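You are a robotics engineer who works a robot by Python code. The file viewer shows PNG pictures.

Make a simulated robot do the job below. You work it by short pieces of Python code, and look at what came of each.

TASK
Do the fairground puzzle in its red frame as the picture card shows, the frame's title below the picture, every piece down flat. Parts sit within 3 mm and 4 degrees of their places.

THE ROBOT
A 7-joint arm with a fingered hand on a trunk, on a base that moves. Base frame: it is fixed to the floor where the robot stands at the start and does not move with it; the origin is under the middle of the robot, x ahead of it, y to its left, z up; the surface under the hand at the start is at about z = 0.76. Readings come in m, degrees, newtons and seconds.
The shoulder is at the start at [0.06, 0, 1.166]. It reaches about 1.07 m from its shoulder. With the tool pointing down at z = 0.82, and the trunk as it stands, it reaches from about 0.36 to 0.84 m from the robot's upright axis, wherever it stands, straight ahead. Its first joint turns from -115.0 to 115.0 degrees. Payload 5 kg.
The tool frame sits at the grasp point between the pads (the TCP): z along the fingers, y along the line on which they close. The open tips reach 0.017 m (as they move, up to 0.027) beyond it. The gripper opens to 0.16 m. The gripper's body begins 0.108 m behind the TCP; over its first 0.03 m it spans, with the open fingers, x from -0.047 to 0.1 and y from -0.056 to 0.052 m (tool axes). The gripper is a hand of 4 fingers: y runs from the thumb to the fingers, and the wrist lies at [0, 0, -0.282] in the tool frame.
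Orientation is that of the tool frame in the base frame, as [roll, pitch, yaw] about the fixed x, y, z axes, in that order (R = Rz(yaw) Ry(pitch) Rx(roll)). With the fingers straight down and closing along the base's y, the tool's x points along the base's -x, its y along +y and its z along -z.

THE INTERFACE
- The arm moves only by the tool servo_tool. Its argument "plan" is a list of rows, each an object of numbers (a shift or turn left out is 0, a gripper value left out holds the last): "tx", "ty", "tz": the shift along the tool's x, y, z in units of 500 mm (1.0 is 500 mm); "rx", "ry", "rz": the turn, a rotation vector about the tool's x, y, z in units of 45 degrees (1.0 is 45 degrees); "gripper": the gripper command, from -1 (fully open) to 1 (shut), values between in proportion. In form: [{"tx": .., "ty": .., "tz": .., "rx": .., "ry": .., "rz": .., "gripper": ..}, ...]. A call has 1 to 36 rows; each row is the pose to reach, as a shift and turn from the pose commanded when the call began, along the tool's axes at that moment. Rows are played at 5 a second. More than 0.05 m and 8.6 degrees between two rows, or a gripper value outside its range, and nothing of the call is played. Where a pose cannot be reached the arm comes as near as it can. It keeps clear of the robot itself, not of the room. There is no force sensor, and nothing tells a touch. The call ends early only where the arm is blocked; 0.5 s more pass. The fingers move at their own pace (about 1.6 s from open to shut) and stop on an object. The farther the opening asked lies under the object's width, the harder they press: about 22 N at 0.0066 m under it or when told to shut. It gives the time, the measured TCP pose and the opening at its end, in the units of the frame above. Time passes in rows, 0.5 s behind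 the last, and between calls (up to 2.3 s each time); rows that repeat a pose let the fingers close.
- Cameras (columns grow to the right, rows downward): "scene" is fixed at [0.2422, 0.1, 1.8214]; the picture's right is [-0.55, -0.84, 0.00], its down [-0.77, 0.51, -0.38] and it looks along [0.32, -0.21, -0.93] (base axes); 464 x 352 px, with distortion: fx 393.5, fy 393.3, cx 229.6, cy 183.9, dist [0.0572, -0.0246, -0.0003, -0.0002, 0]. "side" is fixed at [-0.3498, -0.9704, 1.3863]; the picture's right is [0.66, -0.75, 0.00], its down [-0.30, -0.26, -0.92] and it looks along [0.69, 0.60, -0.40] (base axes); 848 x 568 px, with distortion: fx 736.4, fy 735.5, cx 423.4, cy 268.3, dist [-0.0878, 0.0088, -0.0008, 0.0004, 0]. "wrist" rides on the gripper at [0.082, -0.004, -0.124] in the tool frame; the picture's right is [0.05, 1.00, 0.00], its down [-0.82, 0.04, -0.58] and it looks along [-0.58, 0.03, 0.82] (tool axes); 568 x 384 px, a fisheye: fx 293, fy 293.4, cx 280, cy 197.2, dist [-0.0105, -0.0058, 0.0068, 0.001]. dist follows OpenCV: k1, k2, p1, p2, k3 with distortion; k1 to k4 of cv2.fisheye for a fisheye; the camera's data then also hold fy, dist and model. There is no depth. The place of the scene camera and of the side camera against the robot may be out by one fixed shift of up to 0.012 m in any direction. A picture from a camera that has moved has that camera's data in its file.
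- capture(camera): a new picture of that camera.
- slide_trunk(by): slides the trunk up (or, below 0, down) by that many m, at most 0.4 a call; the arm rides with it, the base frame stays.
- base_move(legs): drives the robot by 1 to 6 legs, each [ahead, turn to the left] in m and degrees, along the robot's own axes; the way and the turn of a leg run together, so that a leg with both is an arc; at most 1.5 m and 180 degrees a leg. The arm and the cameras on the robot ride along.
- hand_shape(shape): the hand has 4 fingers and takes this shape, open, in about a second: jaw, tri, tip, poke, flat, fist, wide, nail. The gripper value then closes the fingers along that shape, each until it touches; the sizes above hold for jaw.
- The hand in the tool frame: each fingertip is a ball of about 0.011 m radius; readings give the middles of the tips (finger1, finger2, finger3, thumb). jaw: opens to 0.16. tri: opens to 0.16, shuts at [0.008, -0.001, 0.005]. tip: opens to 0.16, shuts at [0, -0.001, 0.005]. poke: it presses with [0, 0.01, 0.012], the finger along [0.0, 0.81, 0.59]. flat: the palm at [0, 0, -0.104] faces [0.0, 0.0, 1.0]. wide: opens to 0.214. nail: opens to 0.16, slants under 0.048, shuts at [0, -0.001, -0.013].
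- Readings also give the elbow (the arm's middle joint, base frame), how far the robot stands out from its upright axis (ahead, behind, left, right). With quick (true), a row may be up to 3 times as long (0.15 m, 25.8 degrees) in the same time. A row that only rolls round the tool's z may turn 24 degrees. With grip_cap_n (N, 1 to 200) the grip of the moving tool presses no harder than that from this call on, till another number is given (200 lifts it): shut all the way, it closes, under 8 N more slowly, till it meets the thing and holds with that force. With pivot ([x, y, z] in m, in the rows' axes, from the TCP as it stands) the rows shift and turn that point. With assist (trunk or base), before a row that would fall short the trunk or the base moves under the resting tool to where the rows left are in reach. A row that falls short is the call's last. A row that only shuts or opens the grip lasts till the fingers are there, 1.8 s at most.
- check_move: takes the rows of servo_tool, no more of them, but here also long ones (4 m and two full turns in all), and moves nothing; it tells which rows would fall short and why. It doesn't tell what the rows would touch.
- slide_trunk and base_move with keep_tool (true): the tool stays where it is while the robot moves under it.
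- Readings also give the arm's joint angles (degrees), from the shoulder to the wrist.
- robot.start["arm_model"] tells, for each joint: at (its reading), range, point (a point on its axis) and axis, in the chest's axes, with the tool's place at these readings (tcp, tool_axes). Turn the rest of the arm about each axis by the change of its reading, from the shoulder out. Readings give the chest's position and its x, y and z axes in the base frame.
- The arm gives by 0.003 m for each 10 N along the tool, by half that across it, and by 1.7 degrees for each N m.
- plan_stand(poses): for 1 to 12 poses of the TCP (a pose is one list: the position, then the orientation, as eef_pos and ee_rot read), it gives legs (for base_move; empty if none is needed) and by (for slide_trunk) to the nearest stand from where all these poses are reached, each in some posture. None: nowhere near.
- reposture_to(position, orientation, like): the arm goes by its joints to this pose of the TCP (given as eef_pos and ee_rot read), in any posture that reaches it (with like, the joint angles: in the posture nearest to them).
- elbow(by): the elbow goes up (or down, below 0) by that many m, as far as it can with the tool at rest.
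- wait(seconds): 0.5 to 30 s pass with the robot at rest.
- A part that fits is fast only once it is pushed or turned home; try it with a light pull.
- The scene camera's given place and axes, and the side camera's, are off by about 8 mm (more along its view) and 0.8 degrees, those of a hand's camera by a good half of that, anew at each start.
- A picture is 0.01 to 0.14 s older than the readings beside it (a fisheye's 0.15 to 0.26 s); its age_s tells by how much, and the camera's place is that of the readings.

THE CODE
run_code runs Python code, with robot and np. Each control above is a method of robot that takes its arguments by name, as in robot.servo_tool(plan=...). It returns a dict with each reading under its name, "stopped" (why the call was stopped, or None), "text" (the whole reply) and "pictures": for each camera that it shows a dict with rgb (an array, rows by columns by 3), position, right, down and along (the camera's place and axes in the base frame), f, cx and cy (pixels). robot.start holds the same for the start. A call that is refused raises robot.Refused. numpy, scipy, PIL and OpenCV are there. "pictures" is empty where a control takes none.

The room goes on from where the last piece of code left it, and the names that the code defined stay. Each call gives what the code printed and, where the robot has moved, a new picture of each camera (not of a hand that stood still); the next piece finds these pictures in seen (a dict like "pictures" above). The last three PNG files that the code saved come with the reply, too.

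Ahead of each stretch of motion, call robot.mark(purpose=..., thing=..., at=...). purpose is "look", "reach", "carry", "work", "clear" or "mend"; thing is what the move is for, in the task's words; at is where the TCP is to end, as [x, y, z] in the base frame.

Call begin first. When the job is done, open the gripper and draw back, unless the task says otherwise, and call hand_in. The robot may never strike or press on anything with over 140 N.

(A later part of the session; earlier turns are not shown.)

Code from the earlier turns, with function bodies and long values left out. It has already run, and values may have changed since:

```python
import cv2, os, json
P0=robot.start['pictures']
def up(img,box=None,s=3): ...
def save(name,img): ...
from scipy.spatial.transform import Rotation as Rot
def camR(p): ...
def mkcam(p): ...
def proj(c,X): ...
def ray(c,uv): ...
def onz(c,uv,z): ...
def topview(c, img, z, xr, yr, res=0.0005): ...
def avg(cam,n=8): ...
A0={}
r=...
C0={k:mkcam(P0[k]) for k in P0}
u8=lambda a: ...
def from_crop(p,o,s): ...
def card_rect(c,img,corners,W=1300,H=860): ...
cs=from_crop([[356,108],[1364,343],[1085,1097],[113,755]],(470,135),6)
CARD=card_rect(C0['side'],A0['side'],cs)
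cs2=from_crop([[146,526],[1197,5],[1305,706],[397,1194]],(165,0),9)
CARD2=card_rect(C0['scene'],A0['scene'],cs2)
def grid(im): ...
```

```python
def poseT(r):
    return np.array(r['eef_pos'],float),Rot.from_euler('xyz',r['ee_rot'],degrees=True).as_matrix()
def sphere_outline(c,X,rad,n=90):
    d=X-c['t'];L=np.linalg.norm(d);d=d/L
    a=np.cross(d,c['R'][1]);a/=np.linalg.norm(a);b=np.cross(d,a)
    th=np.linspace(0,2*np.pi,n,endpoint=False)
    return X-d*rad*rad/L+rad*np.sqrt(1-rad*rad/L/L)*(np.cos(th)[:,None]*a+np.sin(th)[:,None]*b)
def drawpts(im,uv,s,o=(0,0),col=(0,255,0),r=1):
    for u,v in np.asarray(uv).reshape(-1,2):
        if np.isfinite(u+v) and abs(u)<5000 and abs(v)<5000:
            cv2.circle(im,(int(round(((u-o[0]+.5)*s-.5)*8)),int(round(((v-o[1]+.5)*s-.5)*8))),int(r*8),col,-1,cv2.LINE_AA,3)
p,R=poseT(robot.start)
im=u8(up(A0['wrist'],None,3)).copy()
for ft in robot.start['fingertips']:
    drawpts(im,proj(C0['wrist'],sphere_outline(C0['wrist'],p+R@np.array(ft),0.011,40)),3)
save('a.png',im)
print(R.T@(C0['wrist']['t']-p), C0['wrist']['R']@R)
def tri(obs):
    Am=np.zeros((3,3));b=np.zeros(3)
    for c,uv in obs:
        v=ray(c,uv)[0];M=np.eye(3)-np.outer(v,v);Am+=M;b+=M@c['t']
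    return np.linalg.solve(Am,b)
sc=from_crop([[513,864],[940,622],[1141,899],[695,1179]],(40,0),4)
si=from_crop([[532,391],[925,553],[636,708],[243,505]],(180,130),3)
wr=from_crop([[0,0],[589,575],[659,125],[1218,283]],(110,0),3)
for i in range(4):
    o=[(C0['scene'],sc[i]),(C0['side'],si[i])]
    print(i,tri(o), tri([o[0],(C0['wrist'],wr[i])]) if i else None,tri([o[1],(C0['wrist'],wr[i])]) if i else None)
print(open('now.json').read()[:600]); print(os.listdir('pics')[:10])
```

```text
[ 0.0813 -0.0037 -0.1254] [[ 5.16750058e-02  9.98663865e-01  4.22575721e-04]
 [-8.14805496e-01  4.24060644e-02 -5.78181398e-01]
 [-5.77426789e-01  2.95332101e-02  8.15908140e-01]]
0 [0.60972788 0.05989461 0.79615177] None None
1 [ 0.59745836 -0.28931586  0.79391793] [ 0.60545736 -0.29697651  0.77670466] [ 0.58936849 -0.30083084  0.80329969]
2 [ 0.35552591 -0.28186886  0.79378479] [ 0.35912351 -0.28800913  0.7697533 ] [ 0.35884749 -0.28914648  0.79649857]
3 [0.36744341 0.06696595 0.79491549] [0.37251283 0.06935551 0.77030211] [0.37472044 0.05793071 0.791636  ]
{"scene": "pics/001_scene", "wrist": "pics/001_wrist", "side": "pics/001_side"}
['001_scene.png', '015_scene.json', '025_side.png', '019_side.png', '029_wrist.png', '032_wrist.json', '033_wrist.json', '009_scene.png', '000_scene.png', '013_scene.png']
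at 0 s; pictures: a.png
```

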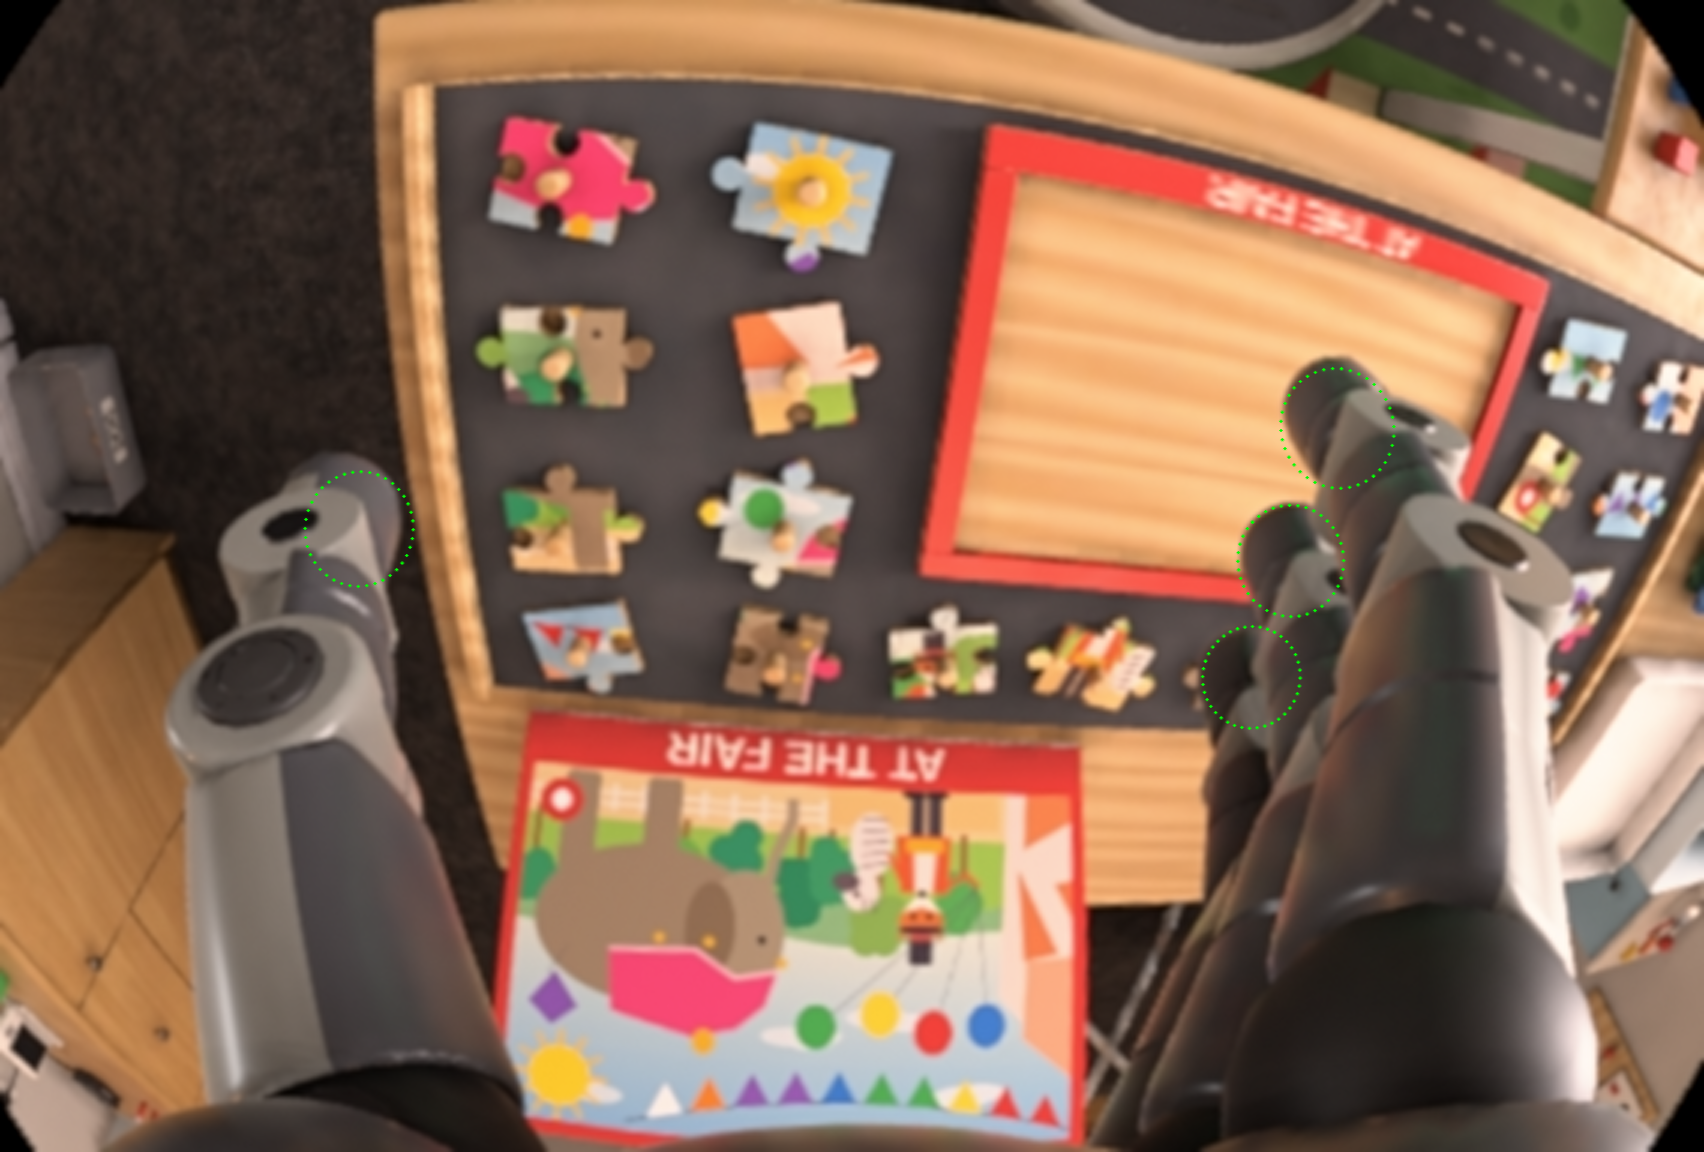

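```python
def Rpsi(psi): return Rot.from_euler('z',psi,degrees=True).as_matrix()@np.diag([-1.,1,-1])
CMD=dict(p=np.array(robot.start['eef_pos'],float),R=Rpsi(0),psi=0.,g=-1.)
gw=lambda w:float(np.clip(1-2*w/0.16,-1,1))
LOG=[]; LAST={'r':robot.start}
def rows_from(poses):
    rows=[]
    for p,R,g in poses:
        t=CMD['R'].T@(np.asarray(p)-CMD['p'])/0.5
        rv=Rot.from_matrix(CMD['R'].T@R).as_rotvec(degrees=True)/45
        d=dict(tx=float(t[0]),ty=float(t[1]),tz=float(t[2]),rx=float(rv[0]),ry=float(rv[1]),rz=float(rv[2]))
        if g is not None: d['gripper']=float(g)
        rows.append(d)
    return rows
def play(poses,psi=None,**kw):
    r=robot.servo_tool(plan=rows_from(poses),**kw)
    CMD['p']=np.array(poses[-1][0],float);CMD['R']=poses[-1][1].copy()
    if psi is not None: CMD['psi']=psi
    if poses[-1][2] is not None: CMD['g']=poses[-1][2]
    LAST['r']=r; LOG.append((dict(CMD),{k:v for k,v in r.items() if k not in('pictures','text')}))
    if r['stopped']: print('STOPPED',r['stopped'],r['text'])
    return r
def brief(r):
    p,R=poseT(r)
    print('t',r['time'],'err mm',np.round((p-CMD['p'])*1e3,1),'rot err',np.round(Rot.from_matrix(R@CMD['R'].T).as_rotvec(degrees=True),2),'w',r['width'],'j',r['joint angles'],'chest',r['chest position'],'base',r['robot x, y, heading'])
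VIEWS=[]
def shot(tag,n=6):
    im,ps,_,sd=avg('wrist',n); r=LAST['r']
    v=dict(tag=tag,im=im,cam=mkcam(ps[-1]),cmd=dict(CMD),pose=poseT(r),ft=np.array(r['fingertips']),w=r['width'],time=r['time'])
    VIEWS.append(v); return v
VIEWS.append(dict(tag='start',im=A0['wrist'],cam=C0['wrist'],cmd=dict(CMD),pose=poseT(robot.start),ft=np.array(robot.start['fingertips']),w=0.16,time=0))
sun=np.array([0.402,-0.368])
robot.mark(purpose='reach',thing='sun corner piece',at=[0.402,-0.368,0.80])
r=robot.hand_shape(shape='tip'); print(r['text'])
tgt=np.array([*sun,0.92]); p0=CMD['p'].copy(); n=6
ss=lambda s:s*s*(3-2*s)
r=play([(p0+(tgt-p0)*ss((i+1)/n),Rpsi(0),gw(0.16+(0.036-0.16)*min(1,(i+1)/5))) for i in range(n)])
print(r['text']); brief(r); print(r['pictures'].keys())
v=shot('sun_in1')
im=u8(up(v['im'],None,3)).copy(); p,R=v['pose']
for ft in v['ft']: drawpts(im,proj(v['cam'],sphere_outline(v['cam'],p+R@ft,0.011,40)),3)
save('a.png',im); print(R.T@(v['cam']['t']-p), v['cam']['R']@R, v['cam']['t']-CMD['p'])
```

```text
time: 0.9
eef_pos: [0.415, -0.3535, 1.0616]
ee_rot: [179.9, 0.0, -180.0]
width: 0.16
shape: tip
fingertips: [[0.0302, 0.1233, -0.0142], [0.0, 0.0894, 0.007], [-0.0299, 0.1231, -0.014], [0.0, -0.0933, 0.0044]]
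joint angles: [55.1, 15.6, 13.3, 108.0, -22.8, 66.3, -147.8]
elbow: [0.147, -0.1081, 1.5286]
trunk travel left (down, up): [-0.775, 0.215]
robot x, y, heading: [0.0016, 0.001, -0.1]
stands out: [0.482, 0.302, 0.345, 0.462]
chest position: [0.0004, -0.0143, 1.1687]
chest axes: [[1.0, 0.0, 0.0], [0.0, 0.9999, 0.0118], [0.0, -0.0118, 0.9999]]
time: 3.4
eef_pos: [0.4031, -0.3661, 0.9194]
ee_rot: [179.9, 0.0, -180.0]
width: 0.0363
shape: tip
fingertips: [[0.0295, 0.1217, -0.0137], [-0.0003, 0.0208, 0.0038], [-0.0304, 0.1214, -0.0126], [0.0, -0.0339, 0.0028]]
joint angles: [54.8, 28.4, 10.7, 113.7, -20.3, 44.4, -140.1]
elbow: [0.1912, -0.1735, 1.4892]
joints allow a turn about the tool's z of: [360.0, -60.0]
trunk travel left (down, up): [-0.775, 0.215]
robot x, y, heading: [0.0016, 0.001, -0.1]
stands out: [0.469, 0.302, 0.345, 0.452]
chest position: [0.0005, -0.0143, 1.1687]
chest axes: [[1.0, 0.0, -0.0001], [0.0, 0.9999, 0.0118], [0.0001, -0.0118, 0.9999]]
t 3.4 err mm [ 1.1  1.9 -0.6] rot err [0.1 0.  0. ] w 0.0363 j [54.8, 28.4, 10.7, 113.7, -20.3, 44.4, -140.1] chest [0.0005, -0.0143, 1.1687] base [0.0016, 0.001, -0.1]
dict_keys([])
[ 0.0816     -0.00458165 -0.12510819] [[ 5.21048490e-02  9.98641325e-01  7.67401830e-04]
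 [-8.14662374e-01  4.29500365e-02 -5.78342901e-01]
 [-5.77590081e-01  2.95092961e-02  8.15793418e-01]] [-0.0805 -0.0029  0.1245]
at 3 s; pictures: scene, wrist, side, a.png
```

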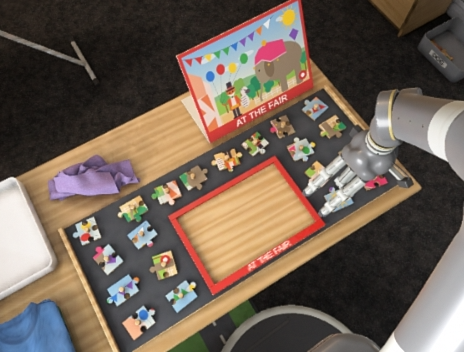

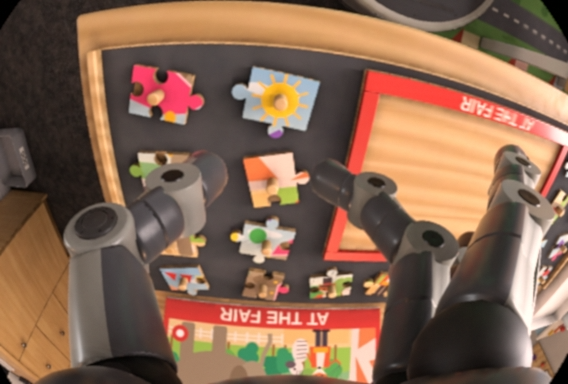

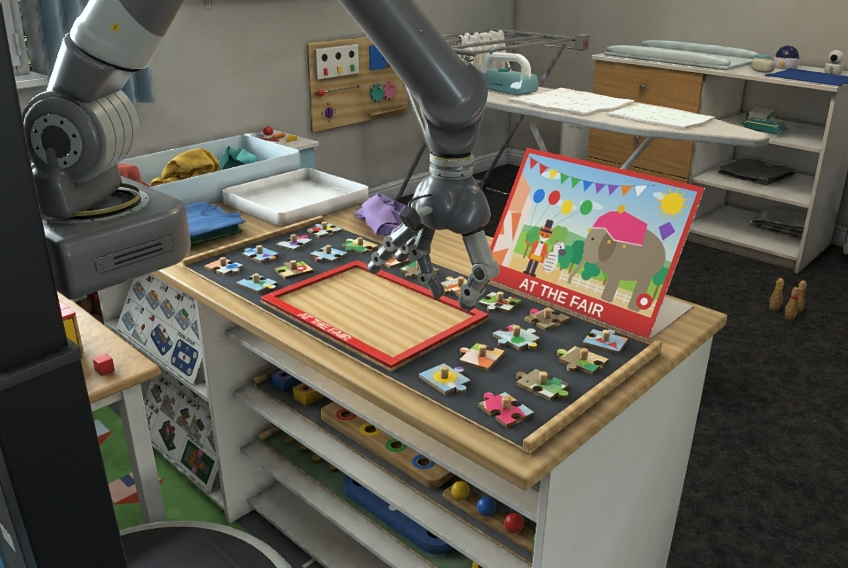

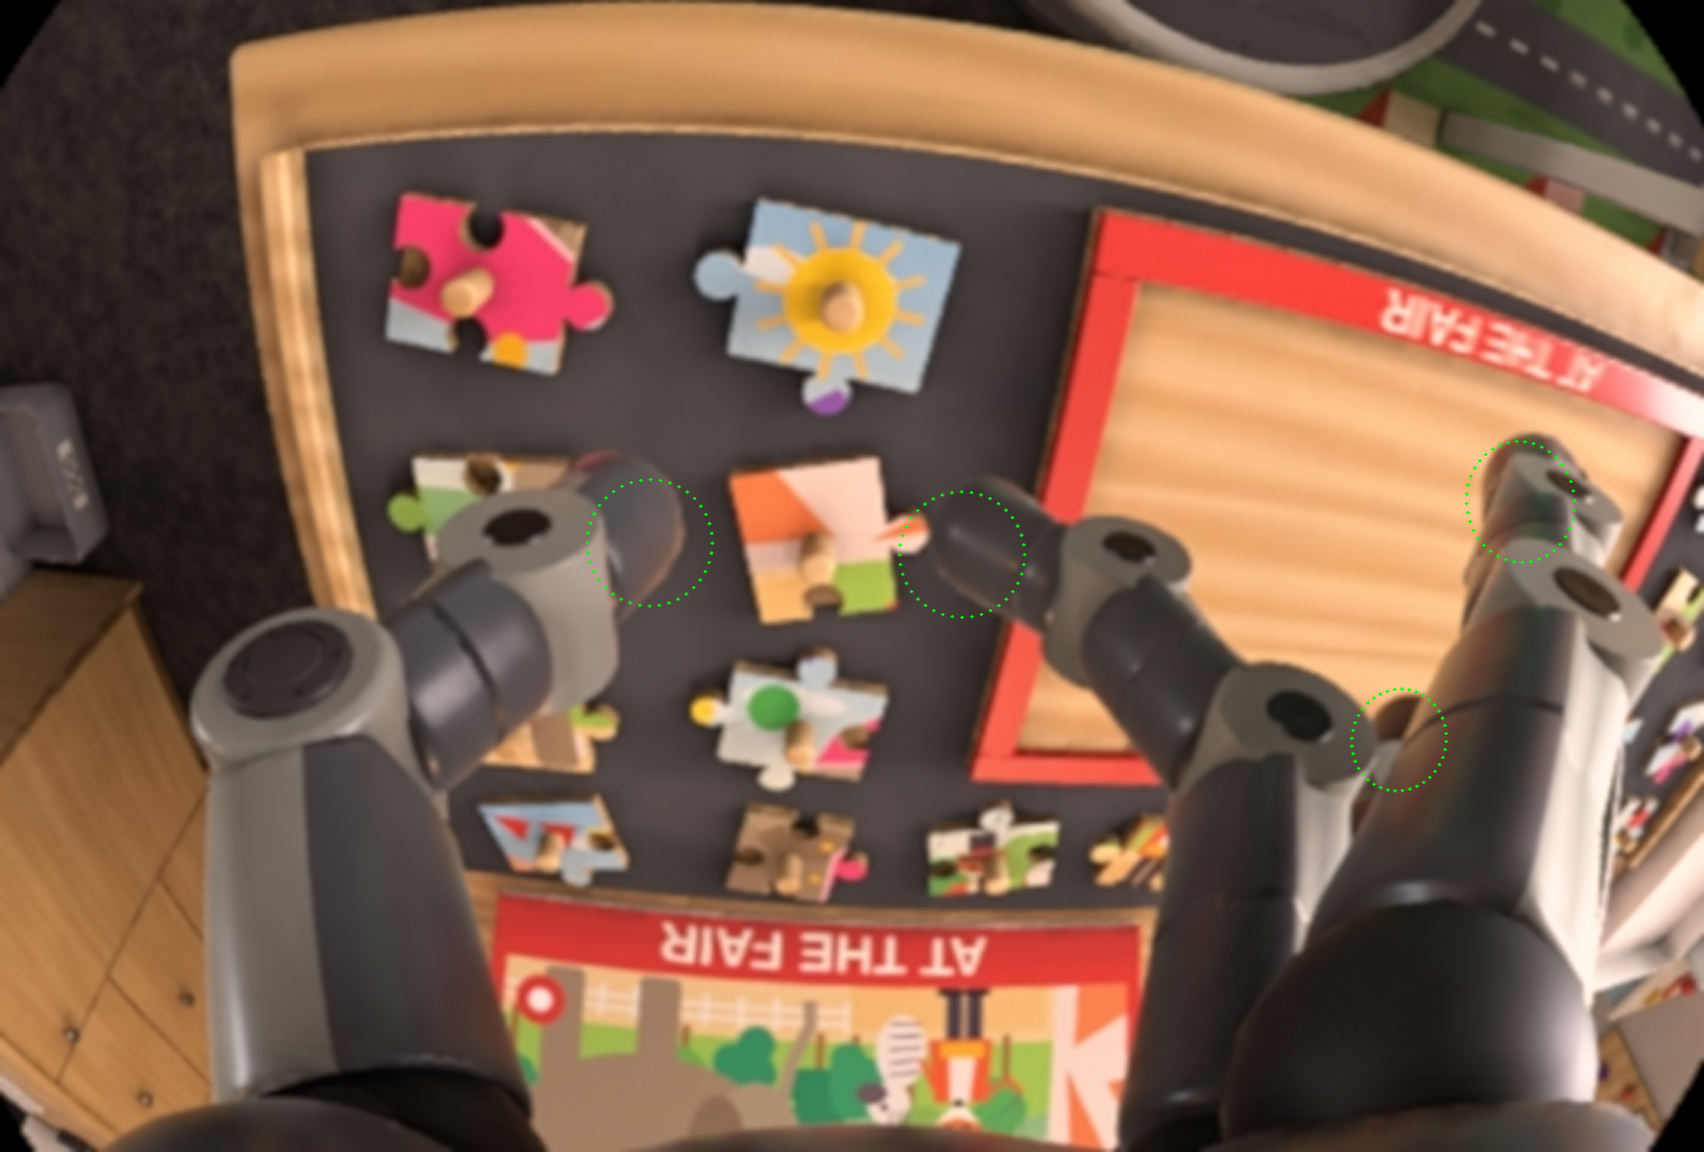

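```python
r=robot.wait(seconds=0.5); LAST['r']=r; print(r['text'])
v=shot('sun_in1b',10); p,R=v['pose']
print(R.T@(v['cam']['t']-p), v['cam']['R']@R, v['cam']['t']-CMD['p'])
im=u8(up(v['im'],(120,50,400,230),6)).copy()
for ft in v['ft']: drawpts(im,proj(v['cam'],sphere_outline(v['cam'],p+R@ft,0.011,40)),6,(120,50))
save('a.png',im)
print(open('pics/'+sorted(f for f in os.listdir('pics') if f.endswith('wrist.json'))[-1]).read())
```

```text
time: 3.9
eef_pos: [0.4027, -0.3661, 0.9191]
ee_rot: [179.9, 0.0, -180.0]
width: 0.0365
shape: tip
fingertips: [[0.0305, 0.1245, -0.0155], [-0.0001, 0.0276, 0.0057], [-0.0302, 0.1249, -0.0143], [-0.0001, -0.0317, 0.0038]]
joint angles: [54.9, 28.4, 10.7, 113.7, -20.3, 44.4, -140.1]
elbow: [0.1912, -0.1735, 1.4892]
trunk travel left (down, up): [-0.775, 0.215]
robot x, y, heading: [0.0016, 0.001, -0.1]
stands out: [0.469, 0.302, 0.345, 0.449]
chest position: [0.0004, -0.0144, 1.1687]
chest axes: [[1.0, 0.0, 0.0], [0.0, 0.9999, 0.0118], [0.0, -0.0118, 0.9999]]
[ 0.0816     -0.00448165 -0.12510801] [[ 5.21212167e-02  9.98640639e-01  5.03434982e-04]
 [-8.14706524e-01  4.28128253e-02 -5.78290880e-01]
 [-5.77526327e-01  2.97310725e-02  8.15830500e-01]] [-0.0809 -0.0028  0.1242]
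{"position": [0.3211, -0.3708, 1.0442], "right": [-0.0521, 0.9987, 0.0012], "down": [0.8147, 0.0418, 0.5784], "along": [0.5775, 0.0312, -0.8158], "f": 293.0, "cx": 280.0, "cy": 197.2, "fy": 293.4, "dist": [-0.0105, -0.0058, 0.0068, 0.001], "model": "fisheye", "age_s": 0.221}
at 4 s; pictures: scene, wrist, side, a.png
```

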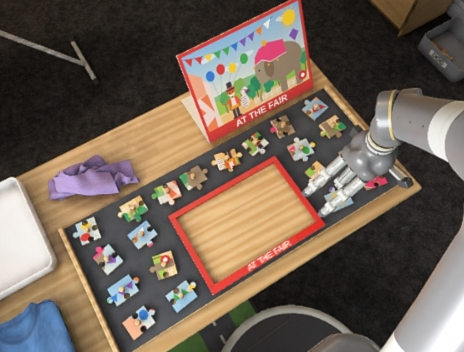

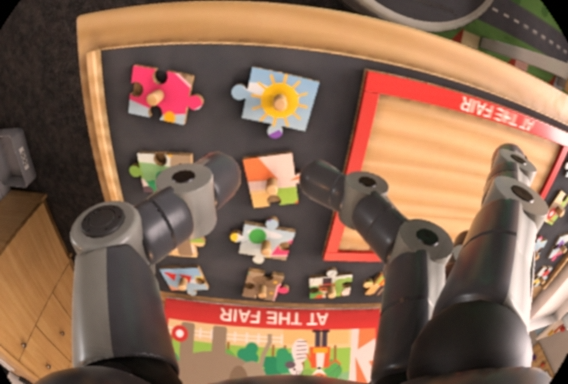

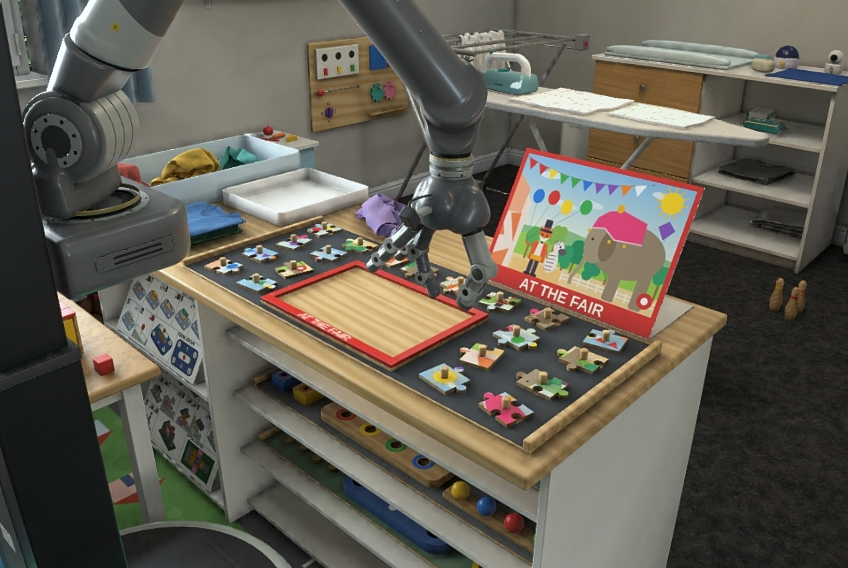

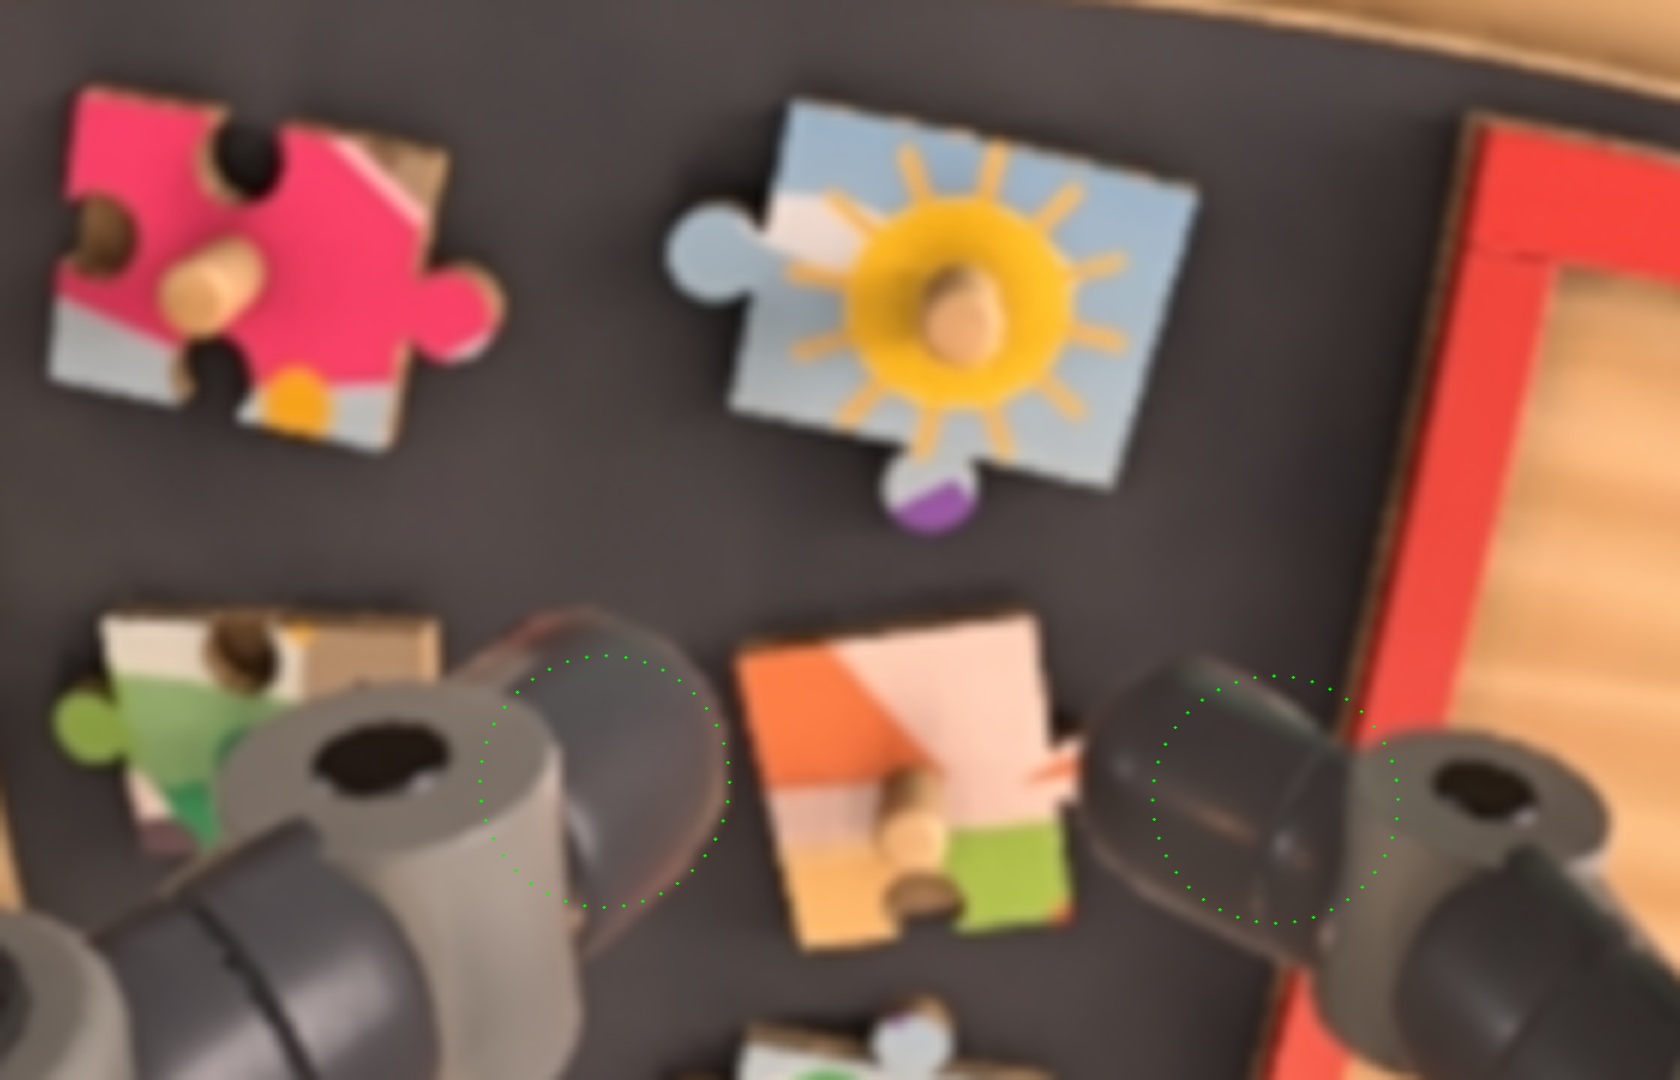

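```python
r=robot.wait(seconds=1.0); LAST['r']=r; print(r['time'],r['eef_pos'],r['ee_rot'],r['width'],r['fingertips'])
v=shot('sun_in1c',10); p,R=v['pose']
print(R.T@(v['cam']['t']-p), v['cam']['R']@R, v['cam']['t']-CMD['p'])
im=u8(up(v['im'],(120,50,400,230),6)).copy()
for ft in v['ft']: drawpts(im,proj(v['cam'],sphere_outline(v['cam'],p+R@ft,0.011,40)),6,(120,50))
save('a.png',im)
save('b.png',u8(topview(v['cam'],v['im'],0.775,(0.33,0.55),(-0.56,-0.24),0.0002)))
```

```text
4.9 [0.4028, -0.3661, 0.9192] [179.9, 0.0, -180.0] 0.0362 [[0.0305, 0.1245, -0.0155], [-0.0001, 0.0299, 0.0053], [-0.0302, 0.1249, -0.0143], [-0.0001, -0.0317, 0.0038]]
[ 0.0816     -0.00458165 -0.12510819] [[ 5.21351852e-02  9.98639841e-01  6.24548092e-04]
 [-8.14687706e-01  4.28934196e-02 -5.78311419e-01]
 [-5.77551612e-01  2.96415613e-02  8.15815857e-01]] [-0.0808 -0.0029  0.1243]
at 5 s; pictures: scene, wrist, side, a.png, b.png
```

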